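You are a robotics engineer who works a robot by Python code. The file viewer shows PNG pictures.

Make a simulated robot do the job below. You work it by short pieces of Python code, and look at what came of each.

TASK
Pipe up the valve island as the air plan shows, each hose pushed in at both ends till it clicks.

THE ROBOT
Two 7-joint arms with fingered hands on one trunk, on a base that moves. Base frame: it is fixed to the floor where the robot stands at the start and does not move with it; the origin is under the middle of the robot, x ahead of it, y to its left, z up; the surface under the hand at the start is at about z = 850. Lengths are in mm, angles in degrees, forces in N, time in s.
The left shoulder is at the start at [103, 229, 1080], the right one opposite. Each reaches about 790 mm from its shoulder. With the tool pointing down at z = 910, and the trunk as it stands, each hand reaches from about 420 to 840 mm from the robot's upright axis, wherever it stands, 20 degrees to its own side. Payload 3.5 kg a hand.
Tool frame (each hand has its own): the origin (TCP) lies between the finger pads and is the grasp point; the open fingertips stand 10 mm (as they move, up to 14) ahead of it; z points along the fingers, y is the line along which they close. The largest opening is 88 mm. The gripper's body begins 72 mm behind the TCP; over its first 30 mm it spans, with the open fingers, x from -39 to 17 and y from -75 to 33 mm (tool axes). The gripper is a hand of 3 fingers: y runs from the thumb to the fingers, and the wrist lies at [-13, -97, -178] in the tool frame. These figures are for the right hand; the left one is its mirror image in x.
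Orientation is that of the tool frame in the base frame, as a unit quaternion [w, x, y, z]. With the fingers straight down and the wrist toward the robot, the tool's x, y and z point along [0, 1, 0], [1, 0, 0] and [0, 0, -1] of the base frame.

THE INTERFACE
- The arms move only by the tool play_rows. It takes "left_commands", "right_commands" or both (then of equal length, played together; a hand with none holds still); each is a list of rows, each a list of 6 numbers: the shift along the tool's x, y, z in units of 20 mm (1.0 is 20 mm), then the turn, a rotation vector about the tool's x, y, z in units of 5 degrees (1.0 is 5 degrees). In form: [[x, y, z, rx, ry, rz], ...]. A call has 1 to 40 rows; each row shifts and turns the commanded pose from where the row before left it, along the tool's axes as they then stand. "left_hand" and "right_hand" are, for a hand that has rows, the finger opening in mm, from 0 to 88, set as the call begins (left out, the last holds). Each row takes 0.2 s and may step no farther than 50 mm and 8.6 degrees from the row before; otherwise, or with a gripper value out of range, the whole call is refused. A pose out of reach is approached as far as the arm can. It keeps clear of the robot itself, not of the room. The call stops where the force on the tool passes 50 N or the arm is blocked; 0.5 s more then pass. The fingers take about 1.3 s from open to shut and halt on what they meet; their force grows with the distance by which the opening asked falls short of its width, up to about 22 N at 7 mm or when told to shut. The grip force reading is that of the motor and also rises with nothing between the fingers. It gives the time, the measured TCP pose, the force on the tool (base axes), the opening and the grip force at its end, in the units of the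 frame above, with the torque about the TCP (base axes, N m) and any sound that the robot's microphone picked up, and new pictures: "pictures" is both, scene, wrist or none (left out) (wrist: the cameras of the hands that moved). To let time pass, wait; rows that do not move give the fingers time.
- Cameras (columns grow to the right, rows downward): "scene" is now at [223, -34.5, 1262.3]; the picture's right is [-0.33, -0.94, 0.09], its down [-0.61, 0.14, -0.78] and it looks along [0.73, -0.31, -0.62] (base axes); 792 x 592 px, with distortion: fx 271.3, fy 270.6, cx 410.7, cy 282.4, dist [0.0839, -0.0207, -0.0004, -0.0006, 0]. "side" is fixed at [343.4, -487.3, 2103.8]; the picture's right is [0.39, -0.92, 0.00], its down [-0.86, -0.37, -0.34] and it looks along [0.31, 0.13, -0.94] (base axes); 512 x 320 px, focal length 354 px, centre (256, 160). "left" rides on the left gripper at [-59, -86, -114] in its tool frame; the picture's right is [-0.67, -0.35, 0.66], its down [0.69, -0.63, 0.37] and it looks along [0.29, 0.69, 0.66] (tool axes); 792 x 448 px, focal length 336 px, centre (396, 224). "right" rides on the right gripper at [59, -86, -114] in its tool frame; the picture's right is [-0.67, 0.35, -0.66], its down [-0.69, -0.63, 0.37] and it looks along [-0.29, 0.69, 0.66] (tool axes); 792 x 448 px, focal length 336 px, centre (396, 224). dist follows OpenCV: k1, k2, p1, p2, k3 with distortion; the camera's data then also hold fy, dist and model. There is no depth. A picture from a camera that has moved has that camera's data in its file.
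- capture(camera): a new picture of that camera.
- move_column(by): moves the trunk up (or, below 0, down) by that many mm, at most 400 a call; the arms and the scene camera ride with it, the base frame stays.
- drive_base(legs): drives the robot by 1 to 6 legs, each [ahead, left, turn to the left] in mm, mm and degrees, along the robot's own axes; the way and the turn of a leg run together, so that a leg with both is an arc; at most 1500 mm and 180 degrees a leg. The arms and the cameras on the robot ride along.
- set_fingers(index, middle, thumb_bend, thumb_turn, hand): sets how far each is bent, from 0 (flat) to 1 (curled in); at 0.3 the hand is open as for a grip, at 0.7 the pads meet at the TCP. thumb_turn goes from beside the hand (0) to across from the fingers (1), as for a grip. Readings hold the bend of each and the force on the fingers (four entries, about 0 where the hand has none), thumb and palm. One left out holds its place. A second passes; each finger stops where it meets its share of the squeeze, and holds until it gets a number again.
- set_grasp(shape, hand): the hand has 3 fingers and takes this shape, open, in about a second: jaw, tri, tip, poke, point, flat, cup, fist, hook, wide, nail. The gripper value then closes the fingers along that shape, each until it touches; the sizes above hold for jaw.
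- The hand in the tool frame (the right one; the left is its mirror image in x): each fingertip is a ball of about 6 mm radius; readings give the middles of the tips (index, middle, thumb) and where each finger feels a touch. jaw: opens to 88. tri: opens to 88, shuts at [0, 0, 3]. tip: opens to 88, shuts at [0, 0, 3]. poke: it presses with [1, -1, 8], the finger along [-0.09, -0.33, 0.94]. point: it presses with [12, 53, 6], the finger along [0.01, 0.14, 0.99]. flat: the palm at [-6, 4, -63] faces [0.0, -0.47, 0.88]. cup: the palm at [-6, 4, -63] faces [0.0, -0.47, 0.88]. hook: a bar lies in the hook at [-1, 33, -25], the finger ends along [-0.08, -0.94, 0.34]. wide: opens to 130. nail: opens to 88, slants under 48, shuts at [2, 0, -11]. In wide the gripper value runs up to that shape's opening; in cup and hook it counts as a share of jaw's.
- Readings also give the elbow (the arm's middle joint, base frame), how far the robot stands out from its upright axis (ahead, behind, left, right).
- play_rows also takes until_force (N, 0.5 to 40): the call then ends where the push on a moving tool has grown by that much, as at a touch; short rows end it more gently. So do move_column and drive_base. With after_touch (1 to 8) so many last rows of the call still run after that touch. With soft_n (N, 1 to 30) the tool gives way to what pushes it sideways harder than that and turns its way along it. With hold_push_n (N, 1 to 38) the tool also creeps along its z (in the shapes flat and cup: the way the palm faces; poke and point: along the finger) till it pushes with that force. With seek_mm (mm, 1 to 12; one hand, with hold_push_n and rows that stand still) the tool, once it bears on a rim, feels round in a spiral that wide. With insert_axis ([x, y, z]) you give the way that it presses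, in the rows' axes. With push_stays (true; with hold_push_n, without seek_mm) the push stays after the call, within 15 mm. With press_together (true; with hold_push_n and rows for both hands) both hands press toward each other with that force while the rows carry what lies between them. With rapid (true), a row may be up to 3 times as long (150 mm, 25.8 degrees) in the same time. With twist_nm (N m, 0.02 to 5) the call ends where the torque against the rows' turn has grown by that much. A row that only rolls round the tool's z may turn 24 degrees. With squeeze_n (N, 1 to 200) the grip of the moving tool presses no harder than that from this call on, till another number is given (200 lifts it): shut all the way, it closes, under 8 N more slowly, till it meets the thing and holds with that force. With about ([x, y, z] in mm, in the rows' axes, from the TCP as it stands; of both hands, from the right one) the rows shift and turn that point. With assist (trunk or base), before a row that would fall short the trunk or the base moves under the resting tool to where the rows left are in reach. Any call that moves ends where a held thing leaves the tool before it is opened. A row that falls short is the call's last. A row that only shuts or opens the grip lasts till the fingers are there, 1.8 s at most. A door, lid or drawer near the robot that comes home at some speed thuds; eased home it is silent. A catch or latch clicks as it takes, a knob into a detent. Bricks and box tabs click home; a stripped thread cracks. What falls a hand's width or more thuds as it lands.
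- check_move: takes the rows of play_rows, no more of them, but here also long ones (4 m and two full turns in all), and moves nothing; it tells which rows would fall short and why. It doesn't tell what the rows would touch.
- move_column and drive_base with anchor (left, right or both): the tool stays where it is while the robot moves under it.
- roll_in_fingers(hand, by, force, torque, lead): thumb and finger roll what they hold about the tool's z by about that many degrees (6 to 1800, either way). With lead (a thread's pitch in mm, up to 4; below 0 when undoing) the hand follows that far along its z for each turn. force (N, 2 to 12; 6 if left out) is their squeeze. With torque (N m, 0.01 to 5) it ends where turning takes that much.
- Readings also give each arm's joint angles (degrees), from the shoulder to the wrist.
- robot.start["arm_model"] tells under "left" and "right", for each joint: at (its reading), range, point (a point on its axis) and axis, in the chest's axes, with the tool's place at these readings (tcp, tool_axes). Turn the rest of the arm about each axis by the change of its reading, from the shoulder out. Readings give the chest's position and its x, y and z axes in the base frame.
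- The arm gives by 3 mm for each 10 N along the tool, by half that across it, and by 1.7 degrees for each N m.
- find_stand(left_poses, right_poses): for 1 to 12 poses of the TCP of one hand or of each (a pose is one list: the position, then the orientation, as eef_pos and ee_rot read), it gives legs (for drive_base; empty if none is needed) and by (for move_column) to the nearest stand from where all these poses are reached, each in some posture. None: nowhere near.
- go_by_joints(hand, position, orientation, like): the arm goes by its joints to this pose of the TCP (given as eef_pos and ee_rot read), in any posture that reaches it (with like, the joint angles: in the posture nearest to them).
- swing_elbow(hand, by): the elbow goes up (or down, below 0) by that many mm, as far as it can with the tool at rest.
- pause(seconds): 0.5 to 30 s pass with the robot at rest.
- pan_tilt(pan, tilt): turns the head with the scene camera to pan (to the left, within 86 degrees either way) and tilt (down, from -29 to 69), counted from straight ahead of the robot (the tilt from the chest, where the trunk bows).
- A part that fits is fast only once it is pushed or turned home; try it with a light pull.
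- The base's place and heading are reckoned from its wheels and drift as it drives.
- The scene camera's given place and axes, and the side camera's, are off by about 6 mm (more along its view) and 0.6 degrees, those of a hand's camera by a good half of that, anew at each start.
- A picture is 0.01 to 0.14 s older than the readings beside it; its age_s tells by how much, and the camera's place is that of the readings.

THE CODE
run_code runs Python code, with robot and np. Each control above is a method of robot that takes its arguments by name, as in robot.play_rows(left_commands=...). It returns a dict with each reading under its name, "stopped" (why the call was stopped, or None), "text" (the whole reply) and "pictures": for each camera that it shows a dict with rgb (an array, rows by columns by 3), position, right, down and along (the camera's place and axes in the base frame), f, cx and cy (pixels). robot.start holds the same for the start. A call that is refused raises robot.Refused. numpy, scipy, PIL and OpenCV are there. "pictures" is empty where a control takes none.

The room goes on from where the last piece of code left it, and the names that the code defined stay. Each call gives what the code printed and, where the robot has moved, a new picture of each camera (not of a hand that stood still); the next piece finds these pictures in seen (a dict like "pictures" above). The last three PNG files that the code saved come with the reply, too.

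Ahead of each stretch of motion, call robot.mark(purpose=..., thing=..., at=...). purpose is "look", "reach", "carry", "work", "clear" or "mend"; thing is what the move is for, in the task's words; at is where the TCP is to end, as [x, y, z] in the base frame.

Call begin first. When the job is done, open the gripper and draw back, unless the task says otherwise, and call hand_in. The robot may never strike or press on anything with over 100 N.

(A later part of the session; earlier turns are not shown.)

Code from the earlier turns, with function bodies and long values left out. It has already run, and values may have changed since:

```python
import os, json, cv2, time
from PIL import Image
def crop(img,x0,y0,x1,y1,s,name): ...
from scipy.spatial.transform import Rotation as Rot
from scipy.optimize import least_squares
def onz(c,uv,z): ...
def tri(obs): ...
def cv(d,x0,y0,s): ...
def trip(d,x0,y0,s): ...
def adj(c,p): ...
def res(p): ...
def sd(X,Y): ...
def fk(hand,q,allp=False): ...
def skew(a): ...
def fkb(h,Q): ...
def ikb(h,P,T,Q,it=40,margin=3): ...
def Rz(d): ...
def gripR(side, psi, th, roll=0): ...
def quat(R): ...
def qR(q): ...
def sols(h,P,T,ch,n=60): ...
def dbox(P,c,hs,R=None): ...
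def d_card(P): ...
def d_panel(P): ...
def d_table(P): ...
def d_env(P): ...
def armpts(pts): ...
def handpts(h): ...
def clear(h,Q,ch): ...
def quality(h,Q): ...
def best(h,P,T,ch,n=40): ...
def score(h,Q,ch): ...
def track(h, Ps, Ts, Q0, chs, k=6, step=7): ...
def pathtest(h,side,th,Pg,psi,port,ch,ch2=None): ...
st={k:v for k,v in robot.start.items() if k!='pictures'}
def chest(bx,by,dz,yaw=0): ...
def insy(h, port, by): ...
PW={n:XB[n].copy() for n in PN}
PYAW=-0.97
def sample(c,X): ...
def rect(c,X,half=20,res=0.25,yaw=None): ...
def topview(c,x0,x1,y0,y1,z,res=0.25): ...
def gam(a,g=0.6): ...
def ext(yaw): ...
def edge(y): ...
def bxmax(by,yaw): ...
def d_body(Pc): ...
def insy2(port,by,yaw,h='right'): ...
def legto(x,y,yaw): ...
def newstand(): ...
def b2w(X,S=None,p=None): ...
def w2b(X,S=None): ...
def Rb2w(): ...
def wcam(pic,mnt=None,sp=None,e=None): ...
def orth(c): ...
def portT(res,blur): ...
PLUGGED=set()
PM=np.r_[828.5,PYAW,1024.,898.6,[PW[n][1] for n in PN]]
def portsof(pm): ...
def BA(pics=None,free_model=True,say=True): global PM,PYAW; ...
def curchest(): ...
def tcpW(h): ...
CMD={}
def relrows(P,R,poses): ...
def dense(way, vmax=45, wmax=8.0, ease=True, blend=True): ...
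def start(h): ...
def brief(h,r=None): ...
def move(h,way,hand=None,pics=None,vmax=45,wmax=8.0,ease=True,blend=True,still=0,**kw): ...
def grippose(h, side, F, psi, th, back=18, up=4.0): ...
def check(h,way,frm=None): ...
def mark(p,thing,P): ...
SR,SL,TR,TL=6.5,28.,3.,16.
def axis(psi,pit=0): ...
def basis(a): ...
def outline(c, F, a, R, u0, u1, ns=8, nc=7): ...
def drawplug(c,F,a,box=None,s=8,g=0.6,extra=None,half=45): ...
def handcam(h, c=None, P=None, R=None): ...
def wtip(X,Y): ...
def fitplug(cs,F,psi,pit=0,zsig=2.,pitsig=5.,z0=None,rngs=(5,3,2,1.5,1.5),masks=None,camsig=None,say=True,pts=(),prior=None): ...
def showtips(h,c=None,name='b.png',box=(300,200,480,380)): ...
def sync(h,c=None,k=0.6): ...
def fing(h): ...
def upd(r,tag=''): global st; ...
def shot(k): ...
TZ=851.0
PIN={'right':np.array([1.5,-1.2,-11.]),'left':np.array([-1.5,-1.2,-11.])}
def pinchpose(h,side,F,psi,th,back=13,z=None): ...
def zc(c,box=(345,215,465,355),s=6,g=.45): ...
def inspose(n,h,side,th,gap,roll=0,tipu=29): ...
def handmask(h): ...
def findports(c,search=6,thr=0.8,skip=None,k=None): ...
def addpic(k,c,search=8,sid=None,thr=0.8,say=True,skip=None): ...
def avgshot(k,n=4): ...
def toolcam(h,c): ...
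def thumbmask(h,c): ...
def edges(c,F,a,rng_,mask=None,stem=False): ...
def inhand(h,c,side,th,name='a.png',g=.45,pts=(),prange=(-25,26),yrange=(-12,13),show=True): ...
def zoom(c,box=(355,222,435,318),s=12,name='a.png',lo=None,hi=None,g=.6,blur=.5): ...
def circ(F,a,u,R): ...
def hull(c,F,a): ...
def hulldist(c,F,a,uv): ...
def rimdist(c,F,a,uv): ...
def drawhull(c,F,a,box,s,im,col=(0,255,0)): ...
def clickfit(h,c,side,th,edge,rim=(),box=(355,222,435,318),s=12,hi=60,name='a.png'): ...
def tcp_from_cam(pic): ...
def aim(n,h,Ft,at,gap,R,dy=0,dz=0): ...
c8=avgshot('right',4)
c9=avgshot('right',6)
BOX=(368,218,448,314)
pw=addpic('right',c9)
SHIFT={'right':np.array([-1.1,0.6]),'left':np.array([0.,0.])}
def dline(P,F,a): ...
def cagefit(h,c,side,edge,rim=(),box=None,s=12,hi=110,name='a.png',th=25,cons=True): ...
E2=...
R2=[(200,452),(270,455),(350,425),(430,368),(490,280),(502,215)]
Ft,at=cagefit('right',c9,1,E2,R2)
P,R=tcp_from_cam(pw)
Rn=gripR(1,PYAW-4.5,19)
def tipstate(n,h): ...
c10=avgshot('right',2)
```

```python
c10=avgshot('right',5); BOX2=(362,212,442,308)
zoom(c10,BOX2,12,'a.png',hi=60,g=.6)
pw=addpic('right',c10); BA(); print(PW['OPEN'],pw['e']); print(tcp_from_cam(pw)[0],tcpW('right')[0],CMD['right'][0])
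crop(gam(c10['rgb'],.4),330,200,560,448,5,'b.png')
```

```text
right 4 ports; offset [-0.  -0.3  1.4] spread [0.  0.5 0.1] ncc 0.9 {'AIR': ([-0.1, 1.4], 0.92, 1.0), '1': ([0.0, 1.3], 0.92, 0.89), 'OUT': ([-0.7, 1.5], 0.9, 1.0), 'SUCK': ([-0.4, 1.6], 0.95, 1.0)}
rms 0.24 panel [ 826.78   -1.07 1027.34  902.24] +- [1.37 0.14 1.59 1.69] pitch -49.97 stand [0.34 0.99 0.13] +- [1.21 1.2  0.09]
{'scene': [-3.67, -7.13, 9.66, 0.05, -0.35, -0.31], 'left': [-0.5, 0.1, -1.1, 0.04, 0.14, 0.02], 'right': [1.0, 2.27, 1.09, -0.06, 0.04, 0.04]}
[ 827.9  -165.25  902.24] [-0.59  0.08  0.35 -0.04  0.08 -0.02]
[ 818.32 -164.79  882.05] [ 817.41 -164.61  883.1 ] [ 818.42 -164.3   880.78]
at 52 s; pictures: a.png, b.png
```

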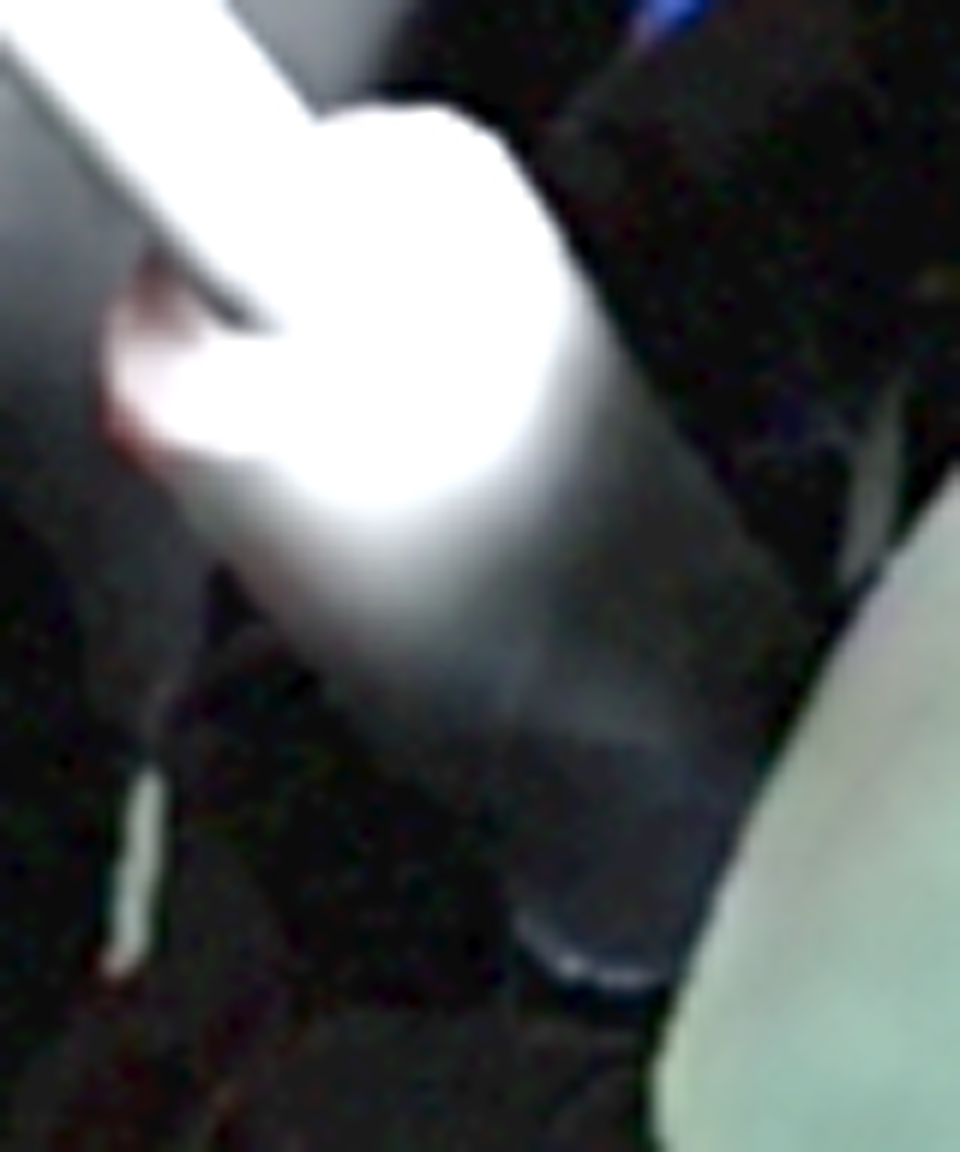

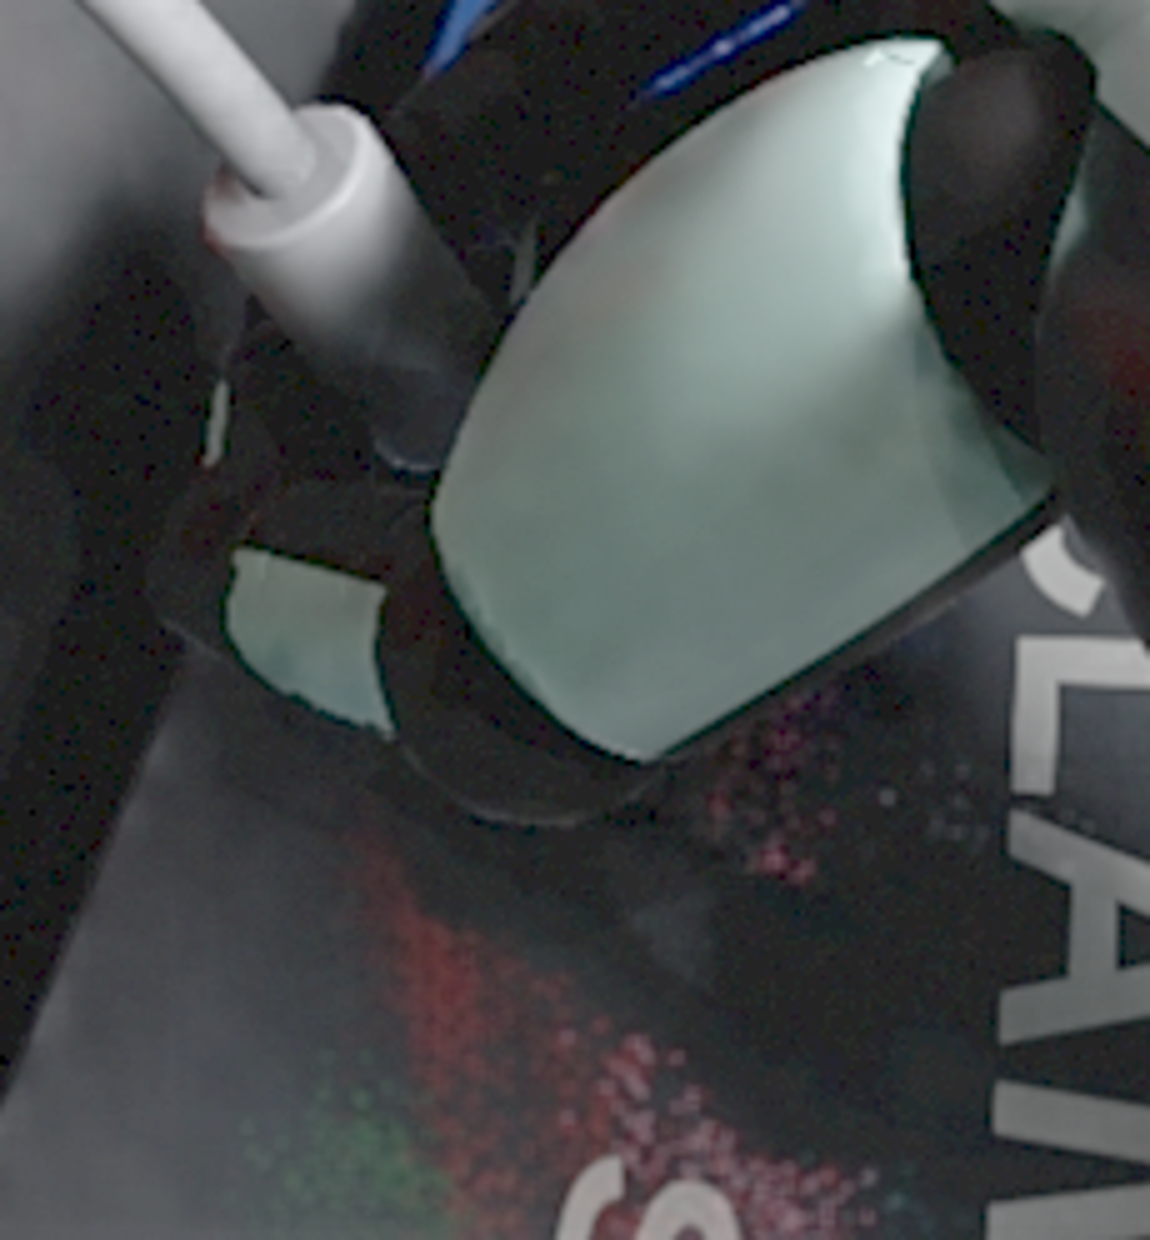

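```python
E3=[(100,375),(125,290),(330,122),(420,105),(495,138),(570,255),(680,425),(750,535),(140,455),(215,555),(330,695),(520,935),(570,980),(625,992),(670,985)]
R3=[(215,447),(315,420),(405,340),(465,225)]
SHIFT['right']=np.array([-0.8,0.5])
Ft,at=cagefit('right',c10,1,E3,R3,box=BOX2)
P,R=tcp_from_cam(pw); print('tip rel',Rz(-PYAW)@(P+R@(Ft+TL*at)-PW['OPEN']),'axis',Rz(-PYAW)@R@at,'front',Rz(-PYAW)@(P+R@Ft-PW['OPEN']))
print('tips rel',(P+np.array(st['right_fingertips'])@R.T-PW['OPEN'])@Rz(PYAW))
```

```text
front [ -5.78  -1.5  -19.38] +- [0.41 0.38 0.32] yaw 7.9+-0.4 theta 18.9+-0.5 shift [-0.68  0.41] tip [-20.78   0.68 -14.25]
  res [-0.5 -1.6 -1.5  0.7  2.1  1.4  0.5 -0.2  0.3  1.1  0.6  1.   0.6 -0.3 -1.4  0.9  1.3 -1.1 -3.4  0.2 -0.1  0.2  0.3 -0.7] dists [np.float64(12.3), np.float64(11.3), np.float64(6.8)]
tip rel [ 5.48 -0.18  0.02] axis [ 1.    0.06 -0.  ] front [-10.49  -1.11   0.02]
tips rel [[-16.8    2.87 -11.52]
 [-18.65  -1.42  27.82]
 [-14.86  -4.6  -10.85]]
at 52 s; pictures: a.png
```

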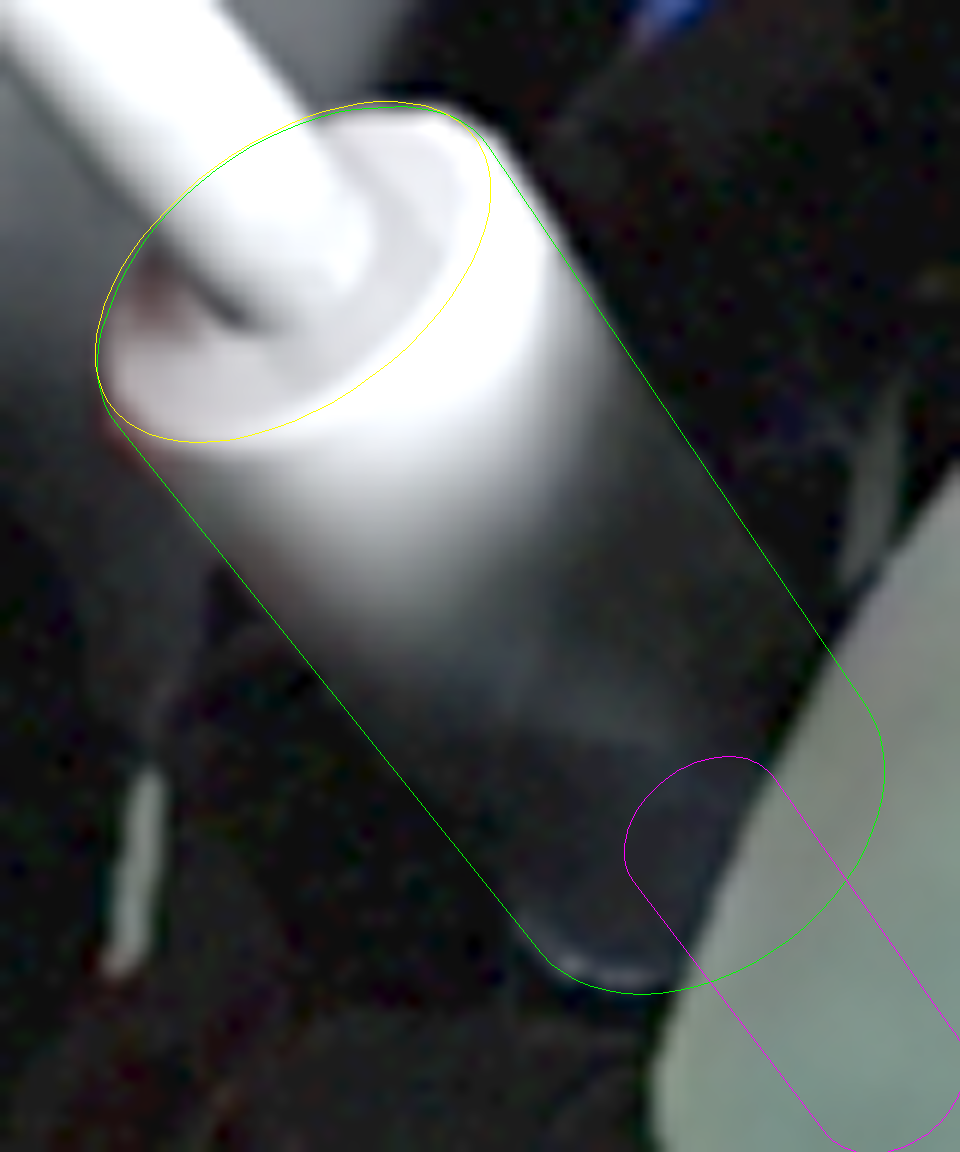

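```python
def resync(h,pic):
    Pc,Rc=tcp_from_cam(pic); Pr,Rr=tcpW(h)
    if h in CMD: CMD[h]=(0.55*Pc+0.2*Pr+0.25*CMD[h][0],Rot.from_matrix([Rc,Rr,CMD[h][1]]).mean().as_matrix())
    else: CMD[h]=(0.7*Pc+0.3*Pr,Rot.from_matrix([Rc,Rr]).mean().as_matrix())
    return CMD[h]
P,R=resync('right',pw)
Rq=gripR(1,PYAW-1,25); Pq=PW['OPEN']+Rz(PYAW)@[-10.5-20,-1,-0.5]-Rq@PIN['right']
mark('work','grey hose into CLAMP OPEN',Pq)
rows=relrows(P,R,[(P+[0,0,1.5],R),(P+[-1,0,5],R)]+dense([(P+[-1,0,5],R),(Pq,Rq)],6,3,False))
r=upd(robot.play_rows(right_commands=rows,right_hand=21)); CMD['right']=(Pq,Rq); brief('right',r); fing('right')
c11=avgshot('right',3); pw=addpic('right',c11)
def showplug(n,h,c,depth,box=(350,215,450,335),s=9,hi=80,name='a.png',pic=None):
    cw=wcam(pic) if pic else handcam(h,c,*start(h)); a=axis(PYAW); im=drawhull(cw,PW[n]+a*(depth-TL),a,box,s,zoom(c,box,s,None,hi=hi,g=.55))
    if name: Image.fromarray(im).save(name)
    return im
showplug('OPEN','right',c11,5.5,pic=pw)
```

```text
right t=53.8 P=[ 803.9 -165.1  892.9] F=[ 0.  -0.5 -0.3] M=[ 0.   -0.02  0.03] w=21.4 g=0.1 q=[ 58  87 -79  90 130 -22 -70] el=[ 536. -416. 1204.] err=[ 0.5 -0.4  0.5] 0.2deg
   right joints allow a turn about the tool's z of : [10.0, -220.0]
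  tips [[1.9, 15.4, -10.7], [-6.9, -3.4, -38.9], [2.4, -17.2, -10.8]] ff [0.0, 0.1, 0.1, 0.0, 0.1, 0.1] touch None
right 3 ports; offset [-0.  -2.6 -0.8] spread [0.  1.3 1.7] ncc 0.92 {'AIR': ([-2.6, -0.8], 0.94, 1.0), '1': ([-1.9, -0.8], 0.93, 1.0), 'OUT': ([-3.9, 0.9], 0.92, 1.0)}
at 54 s; pictures: scene, right, side, a.png
```

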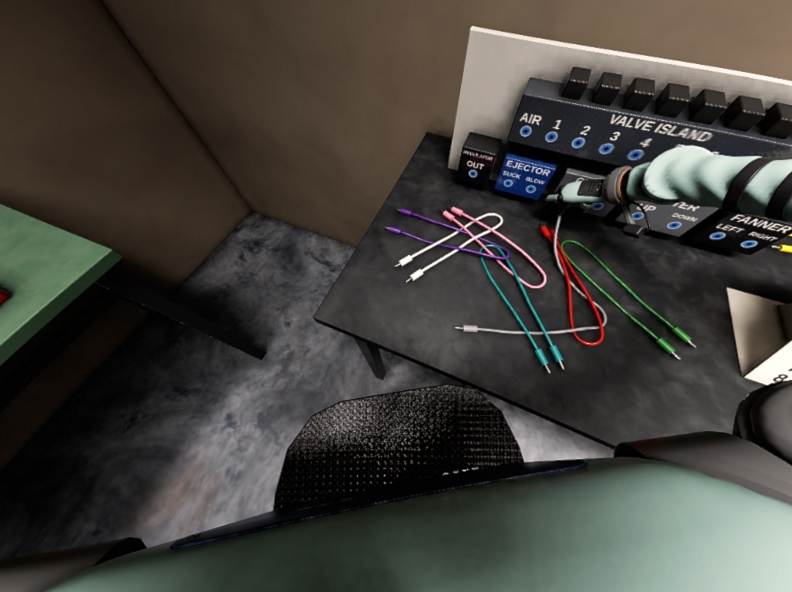

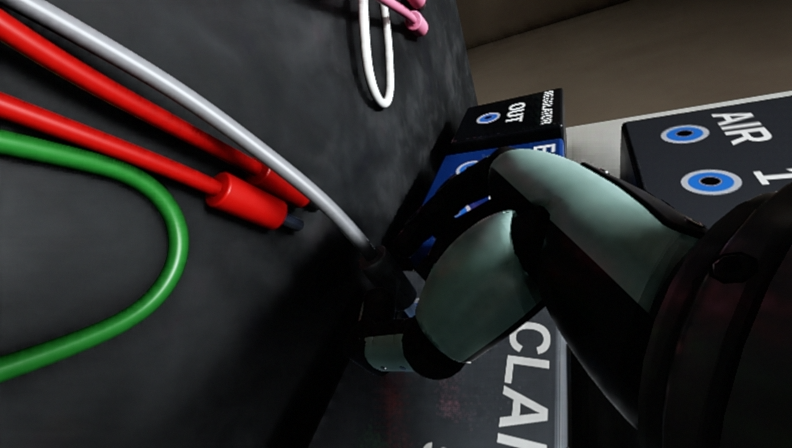

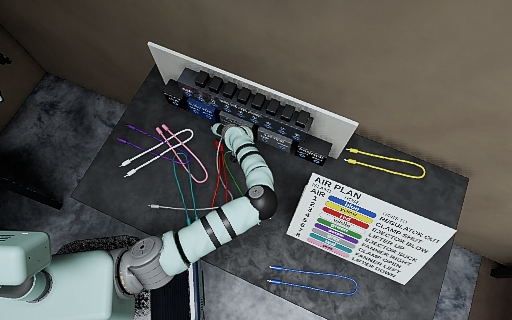

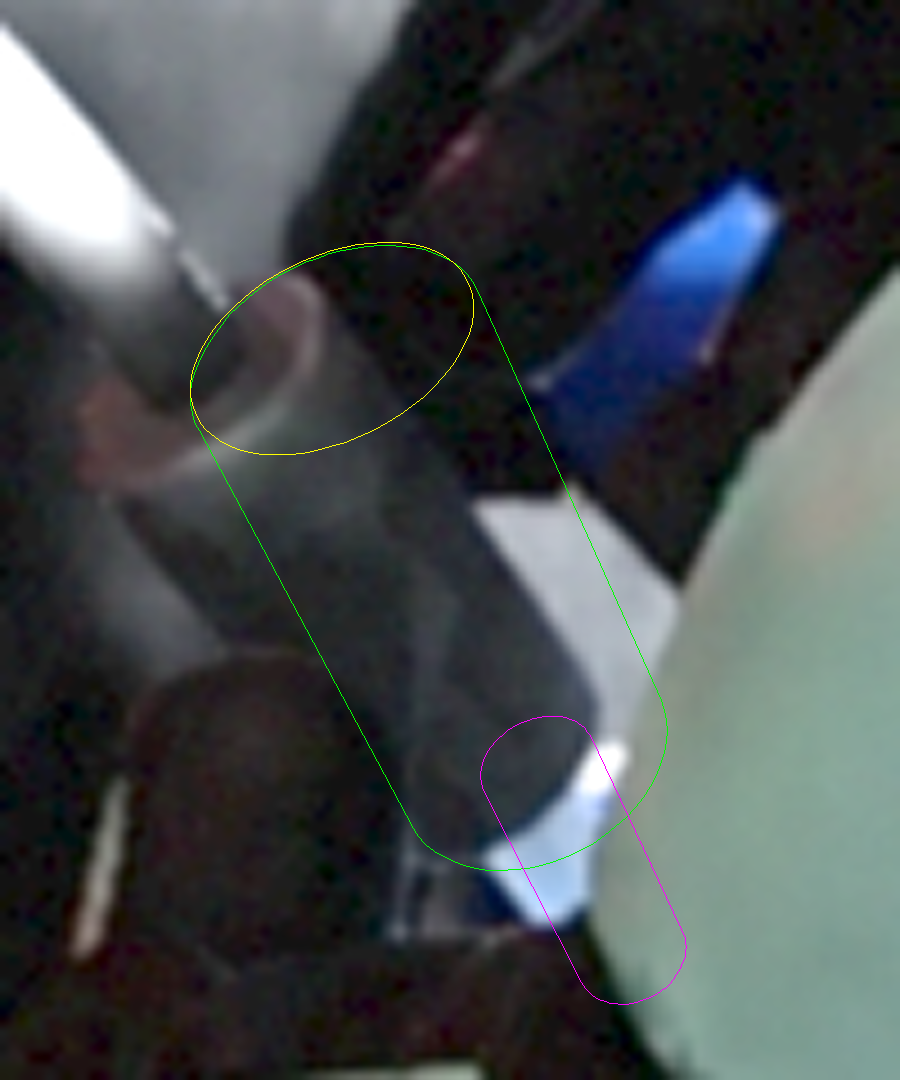

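```python
BA(say=False); P,R=resync('right',pw)
def holefit(n,h,pic,edge,rim=(),box=(350,215,450,335),s=9,hi=80):
    cw=wcam(pic); e=np.array(edge)/s+box[:2]; rm=np.array(rim).reshape(-1,2)/s+box[:2]; Rp=Rz(PYAW)
    def f(x):
        a=axis(x[3],x[4]); d=Rp.T@(x[:3]-PW[n]); ap=Rp.T@a; m=d+ap*((2-d[0])/ap[0])
        return np.r_[hulldist(cw,x[:3],a,e)/.4,rimdist(cw,x[:3],a,rm)/.5 if len(rm) else [],m[1:]/.8]
    o=least_squares(f,np.r_[PW[n]-[10,0,0],PYAW,0]); x=o.x; a=axis(x[3],x[4])
    print('front',Rp.T@(x[:3]-PW[n]),'tip',Rp.T@(x[:3]+TL*a-PW[n]),'yaw %.1f pitch %.1f'%(x[3]-PYAW,x[4]),o.fun.round(1))
    Image.fromarray(drawhull(cw,x[:3],a,box,s,zoom(pic['c'],box,s,None,hi=hi,g=.55))).save('a.png'); return x[:3],a
Fw,aw=holefit('OPEN','right',pw,[(75,440),(105,368),(260,278),(300,277),(325,305),(400,405),(470,505),(540,610),(595,695),(592,745),(555,805),(490,850),(115,510),(170,580),(225,650)],[(130,487),(200,460),(270,405),(315,345)])
print('pinch now',Rz(-PYAW)@(P+R@PIN['right']-PW['OPEN']),'sleeve at -19',Rz(-PYAW)@(Fw-19*aw-PW['OPEN']))
```

```text
front [-9.32  1.53 -4.33] tip [ 6.49  1.92 -1.9 ] yaw 1.4 pitch 8.8 [-0.5 -0.9 -1.2  0.2 -0.9  0.2  0.2 -0.6 -0.6 -0.6 -0.9 -1.1 -0.8 -0.7 -0.7  1.3 -0.1 -0.8  0.1  2.3 -3.2]
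pinch now [-29.73  -1.32  -0.38] sleeve at -19 [-28.09   1.07  -7.22]
at 54 s; pictures: a.png
```

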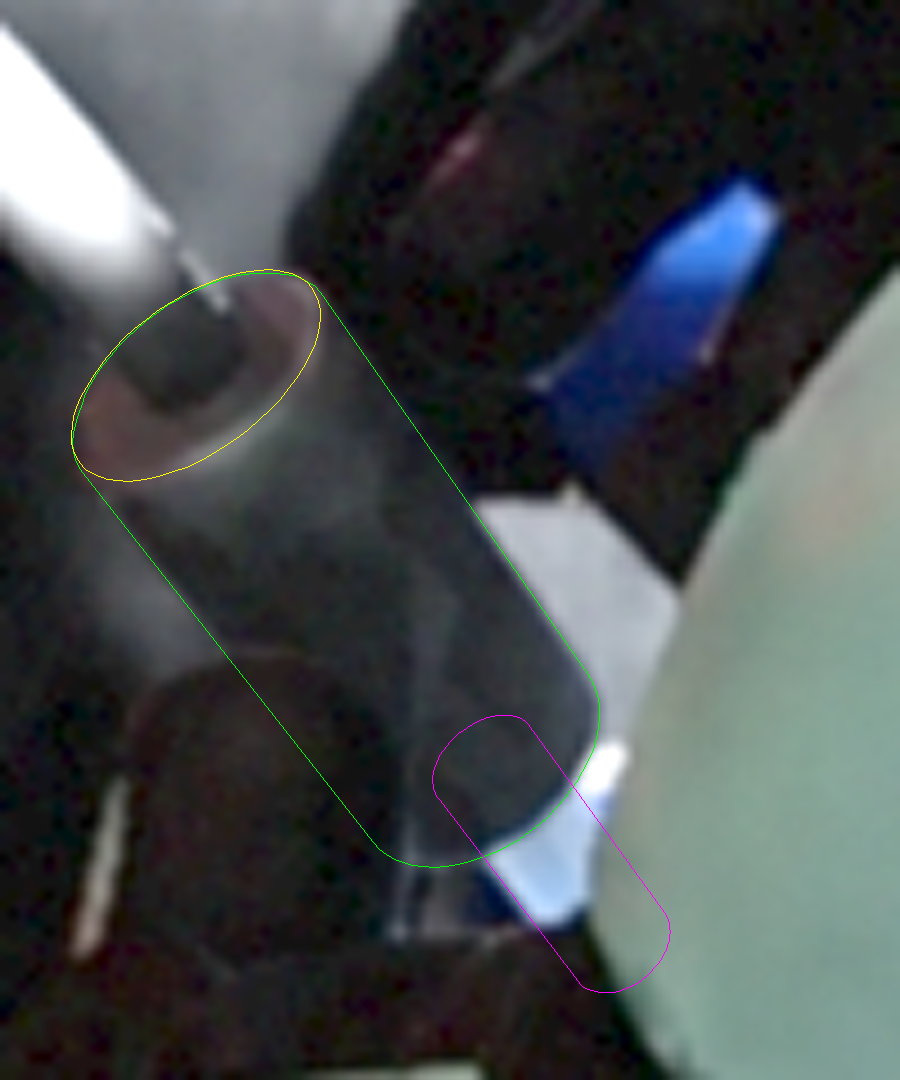

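```python
P,R=CMD['right']
r=move('right',[(P+[0,0.8,-6.2],R)],vmax=4)
r=upd(robot.play_rows(right_commands=[[0]*6]*2,right_hand=0,squeeze_n=14)); brief('right',r); fing('right')
def pinch(h):
    t=st.get(h+'_touch')
    if t and t[0] and t[2]: return (np.array(t[0])+np.array(t[2]))/2
    return None
P,R=CMD['right']; m=pinch('right'); d=Rz(-PYAW)@(P+R@m-PW['OPEN']); print('pinch rel',d)
r=move('right',[(P+Rz(PYAW)@[0.5,-d[1],-d[2]],R)],vmax=3.5); fing('right')
c12=avgshot('right',2); showplug('OPEN','right',c12,5.5)
```

```text
right t=54.7 P=[ 802.9 -165.   886.2] F=[ 0.7 -0.2  0.6] M=[-0.01 -0.01 -0.01] w=21.4 g=0.0 q=[ 57  86 -80  90 129 -22 -70] el=[ 538. -414. 1200.] err=[-1.5 -1.  -0.2] 0.3deg
   right joints allow a turn about the tool's z of : [10.0, -220.0]
right t=56.2 P=[ 803.1 -164.9  886.3] F=[ 0.6 -0.5  0.5] M=[ 0.   -0.01  0.01] w=8.2 g=13.7 q=[ 58  86 -80  90 129 -22 -70] el=[ 538. -414. 1200.] err=[-1.3 -0.9 -0.1] 0.3deg
   left_mean force : [-0.02, -0.15, -0.08]
   right_mean force : [0.27, -0.11, 0.03]
   right_touch : [[3.8, 5.1, -10.6], None, [1.8, -8.7, -12.2]]
   right joints allow a turn about the tool's z of : [10.0, -220.0]
  tips [[3.4, 8.4, -10.9], [-7.0, -3.3, -45.5], [1.8, -12.6, -11.8]] ff [10.3, 0.0, 0.0, 0.0, 11.1, 0.0] touch [[3.8, 5.1, -10.6], None, [1.8, -8.7, -12.2]]
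pinch rel [-31.1   -1.1   -6.76]
right t=57.1 P=[ 803.1 -163.5  892.8] F=[-1.3  0.  -1.7] M=[ 0.02 -0.04  0.  ] w=7.8 g=13.8 q=[ 62  87 -84  91 130 -21 -70] el=[ 540. -411. 1206.] err=[-1.8 -0.6 -0.4] 0.3deg
   right_touch : [[2.0, 5.4, -9.4], None, [1.7, -8.9, -12.1]]
   right joints allow a turn about the tool's z of : [10.0, -220.0]
  tips [[2.9, 8.1, -10.1], [-6.6, -1.3, -49.2], [1.8, -12.6, -11.8]] ff [12.0, 0.1, 0.1, 0.0, 11.8, 0.0] touch [[2.0, 5.4, -9.4], None, [1.7, -8.9, -12.1]]
at 57 s; pictures: scene, right, side, a.png
```

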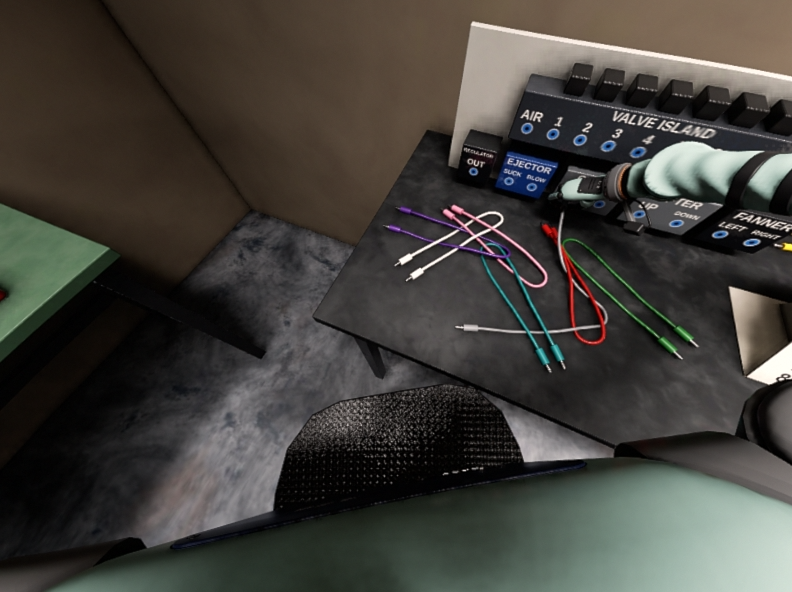

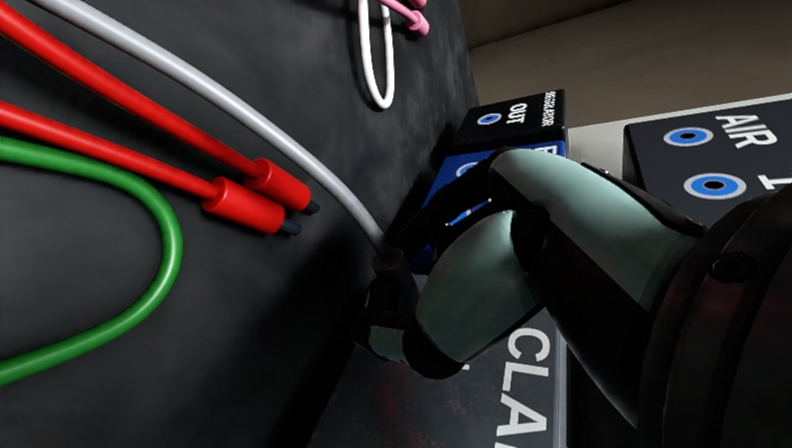

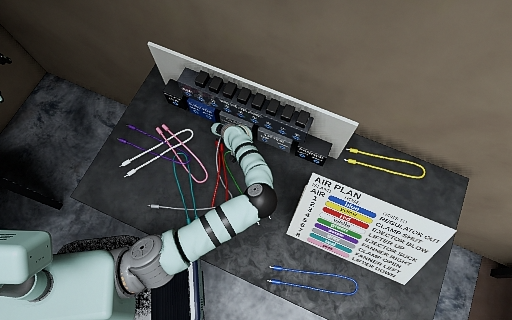

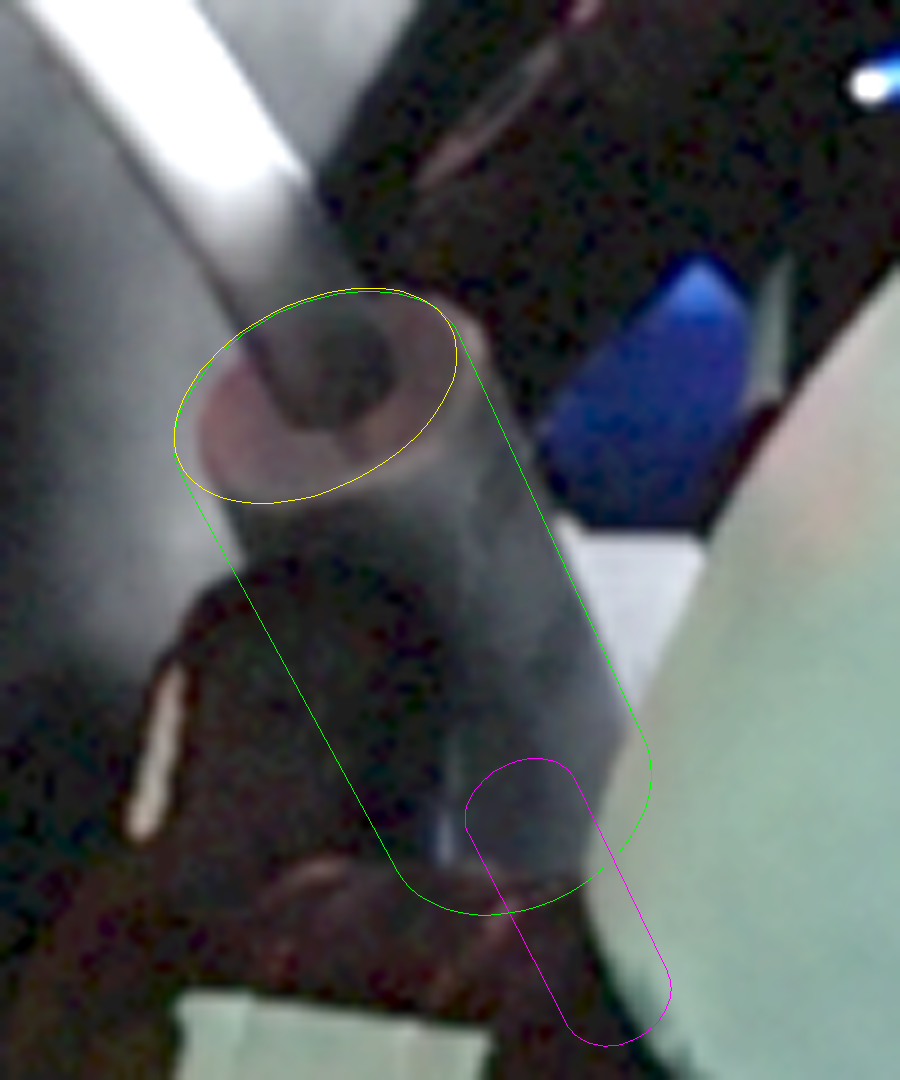

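```python
P,R=CMD['right']; x0=tcpW('right')[0].copy()
r=move('right',[(P+Rz(PYAW)@[2,0,-0.7],R),(P+Rz(PYAW)@[17,0,-0.7],R)],vmax=2.0,ease=False,blend=False,until_force=18); fing('right')
print('advance',Rz(-PYAW)@(tcpW('right')[0]-x0))
c13=avgshot('right',2); pw=addpic('right',c13); showplug('OPEN','right',c13,16,pic=pw)
```

```text
right t=59.6 P=[ 817.4 -164.   892.2] F=[-9.5  1.5 -2.6] M=[-0.03 -0.1   0.01] w=8.0 g=14.1 q=[ 60  85 -80  86 134 -25 -73] el=[ 545. -405. 1197.] err=[-4.5 -0.7 -0.3] 0.4deg
   right_touch : [[1.8, 5.2, -10.0], None, [4.3, -9.1, -12.2]]
   right joints allow a turn about the tool's z of : [10.0, -220.0]
   heard : snap
  tips [[3.4, 8.3, -10.6], [-6.6, -1.3, -49.2], [3.4, -13.4, -11.9]] ff [13.9, 0.0, 0.0, 0.0, 12.9, 0.0] touch [[1.8, 5.2, -10.0], None, [4.3, -9.1, -12.2]]
advance [14.31 -0.2  -0.6 ]
right 4 ports; offset [-0.  -0.5 -0.2] spread [0.  0.2 0.3] ncc 0.89 {'AIR': ([-0.4, -0.4], 0.92, 1.0), '1': ([-0.3, -0.4], 0.92, 1.0), 'OUT': ([-0.7, 0.1], 0.89, 1.0), 'SUCK': ([-0.6, 0.1], 0.94, 1.0)}
at 60 s; pictures: scene, right, side, a.png
```

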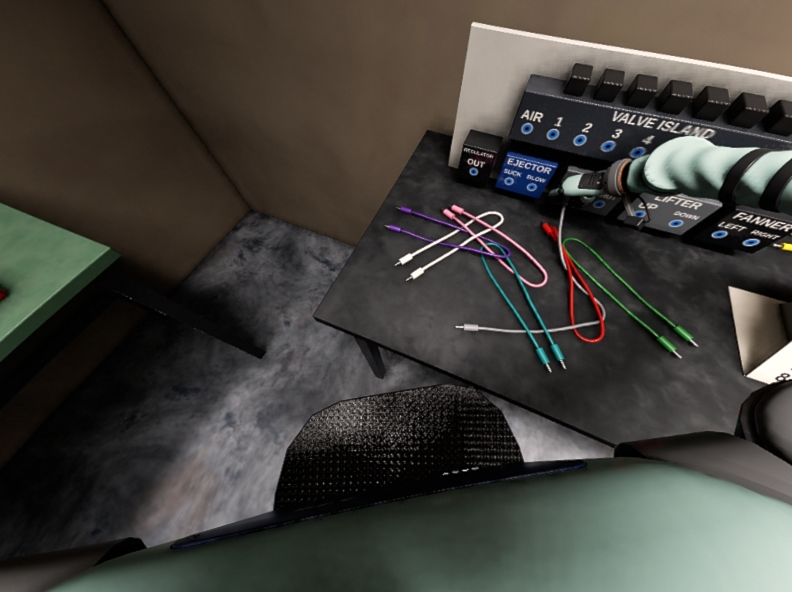

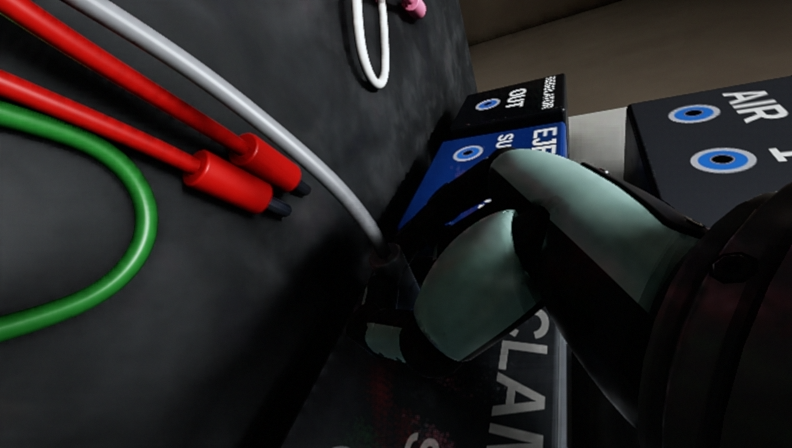

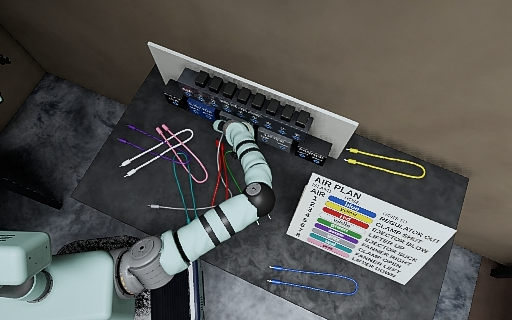

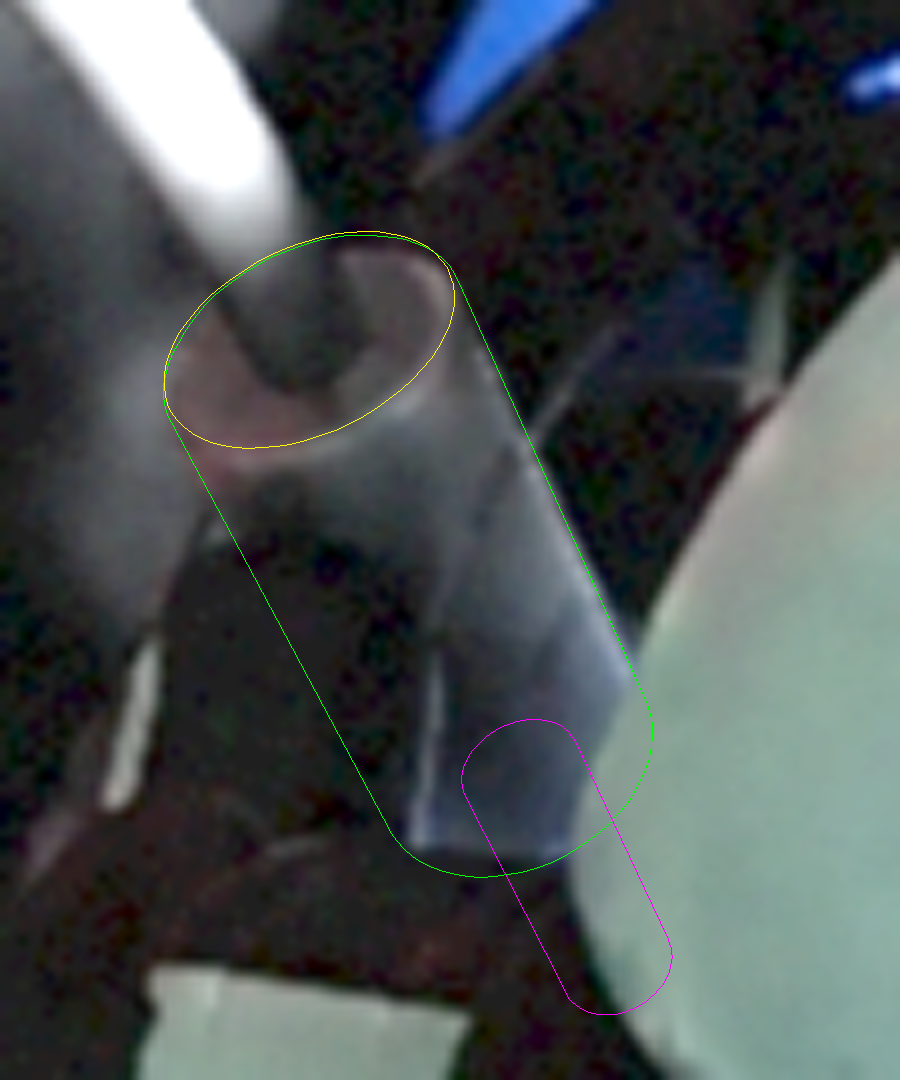

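```python
P,R=CMD['right']
r=move('right',[(P+Rz(PYAW)@[-7,0,-0.5],R)],vmax=2.5,ease=False,still=2); fing('right')
c14=avgshot('right',2); pw=addpic('right',c14); showplug('OPEN','right',c14,16,pic=pw)
```

```text
right t=60.9 P=[ 814.7 -163.2  892.5] F=[ 3.1  0.6 -0.2] M=[-0.01  0.    0.  ] w=8.0 g=13.2 q=[ 60  86 -81  88 132 -24 -72] el=[ 539. -409. 1203.] err=[-0.2 -0.1  0.5] 0.2deg
   left_mean force : [-0.28, -0.12, -0.11]
   right_mean force : [2.12, -0.63, 0.07]
   right_touch : [[2.7, 4.9, -10.6], None, [1.7, -8.7, -12.3]]
   right joints allow a turn about the tool's z of : [10.0, -220.0]
  tips [[3.2, 8.8, -9.1], [-6.6, -1.3, -49.2], [2.2, -12.6, -12.3]] ff [11.4, 0.0, 0.0, 0.1, 11.4, 0.1] touch [[2.7, 4.9, -10.6], None, [1.7, -8.7, -12.3]]
right 4 ports; offset [-0.  -1.7  1.1] spread [0.  0.1 0. ] ncc 0.88 {'AIR': ([-1.7, 1.1], 0.91, 1.0), '1': ([-1.7, 1.1], 0.92, 1.0), 'OUT': ([-1.6, 1.2], 0.88, 1.0), 'SUCK': ([-1.7, 1.1], 0.95, 0.91)}
at 61 s; pictures: scene, side, a.png
```

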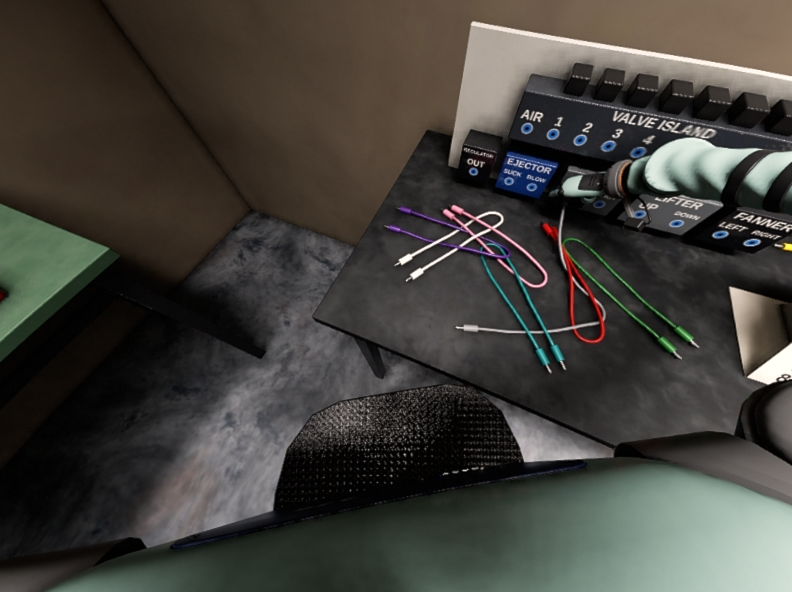

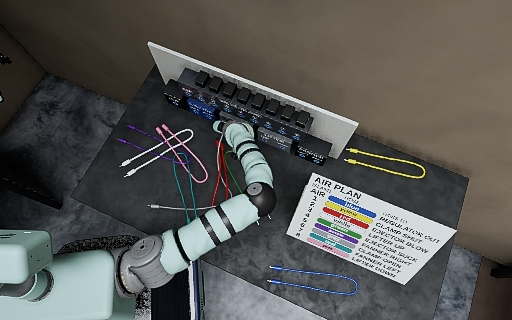

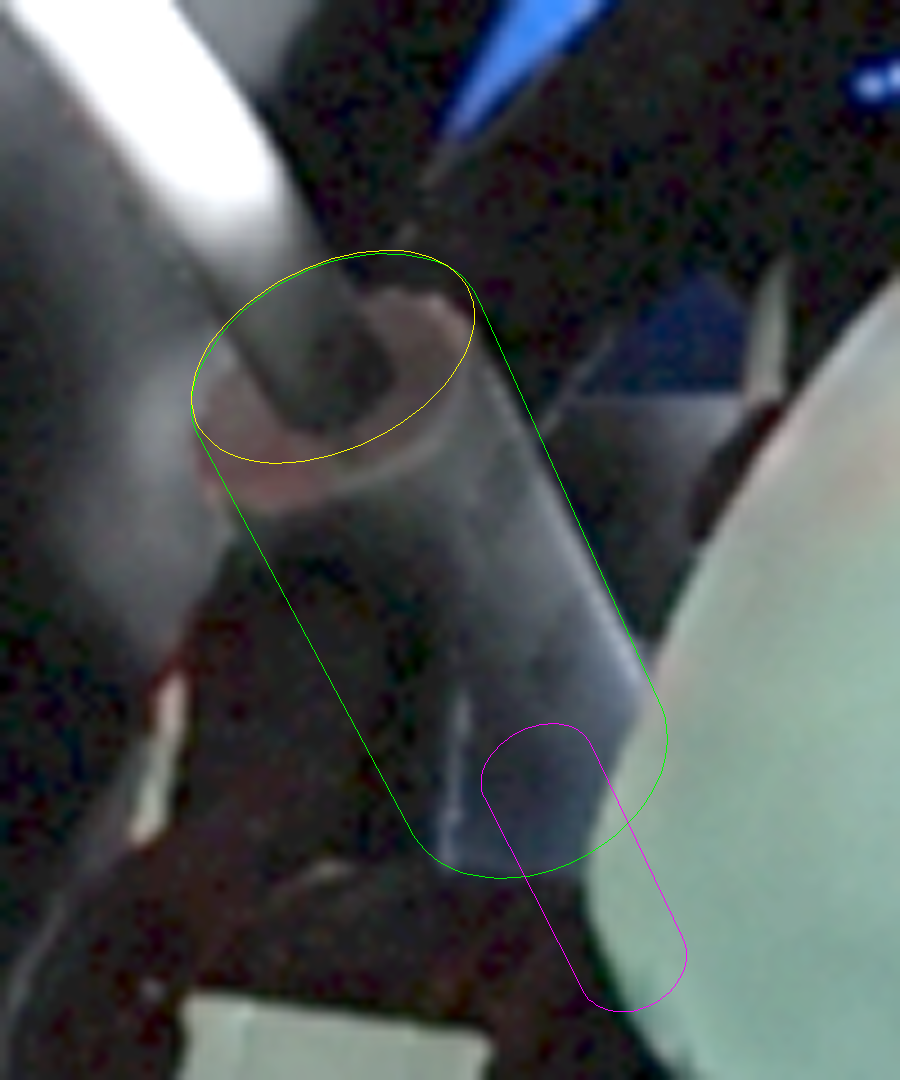

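```python
BA(say=False); print(PM[:4]); resync('right',pw); PLUGGED.add('OPEN')
cs_=wcam(addpic('scene',shot('scene')))
TH=35
F,psi,pit=fitplug([cs_],np.array([546.,137,858.]),145,-2,zsig=.3,pitsig=1.5)
Image.fromarray(drawplug(cs_,F,axis(psi,pit),half=60)).save('a.png')
def tableview(c,name='b.png',x0=340,x1=860,y0=-640,y1=260,res=0.6,z=856):
    im=gam(topview(c,x0,x1,y0,y1,z,res),.75).copy()
    for x in range(int(np.ceil(x0/100))*100,int(x1),100):
        for y in range(int(np.ceil(y0/100))*100,int(y1),100):
            p=(int((y1-y)/res),int((x1-x)/res)); cv2.drawMarker(im,p,(255,255,0),cv2.MARKER_CROSS,8,1); cv2.putText(im,'%d,%d'%(x,y),(p[0]+3,p[1]-3),0,.33,(255,255,0),1)
    Image.fromarray(im).save(name)
tableview(cs_)
Pg,Rg=pinchpose('right',1,F,psi,TH,back=17,z=TZ+7)
P,R=CMD['right']
way=[(P+[-8,0,22],R),(P+[-70,30,70],gripR(1,15,28)),(np.array([620,40,960.]),gripR(1,90,TH)),(Pg+[0,0,45],Rg)]
print(check('right',way+[(Pg,Rg),(Pg+[10,-20,50],gripR(1,130,TH)),(np.array([660,-130,930.]),gripR(1,60,TH)),inspose('UP','right',1,27,15),inspose('UP','right',1,27,-18)]))
print(check('right',way))
```

```text
[ 826.99   -1.06 1027.6   902.51]
scene 13 ports; offset [0.  0.4 0.2] spread [0.  0.3 0.2] ncc 0.86 
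plug [546.5 134.9 858. ] psi 145.8 pit -1.9 cam shifts [0. 0.]
('right hand would fall short: row 19 (row 19: joint 5 at its end (1 is at the shoulder); short by 16.0 mm and 8.0 degrees; another posture of the arm reaches the last pose; with assist the robot looks for a place from which the rows are in reach)', 40)
('right hand would fall short: row 20 (row 20: joint 5 at its end (1 is at the shoulder); short by 16.0 mm and 8.0 degrees; another posture of the arm reaches the last pose; with assist the robot looks for a place from which the rows are in reach)', 20)
at 61 s; pictures: scene, side, a.png, b.png
```

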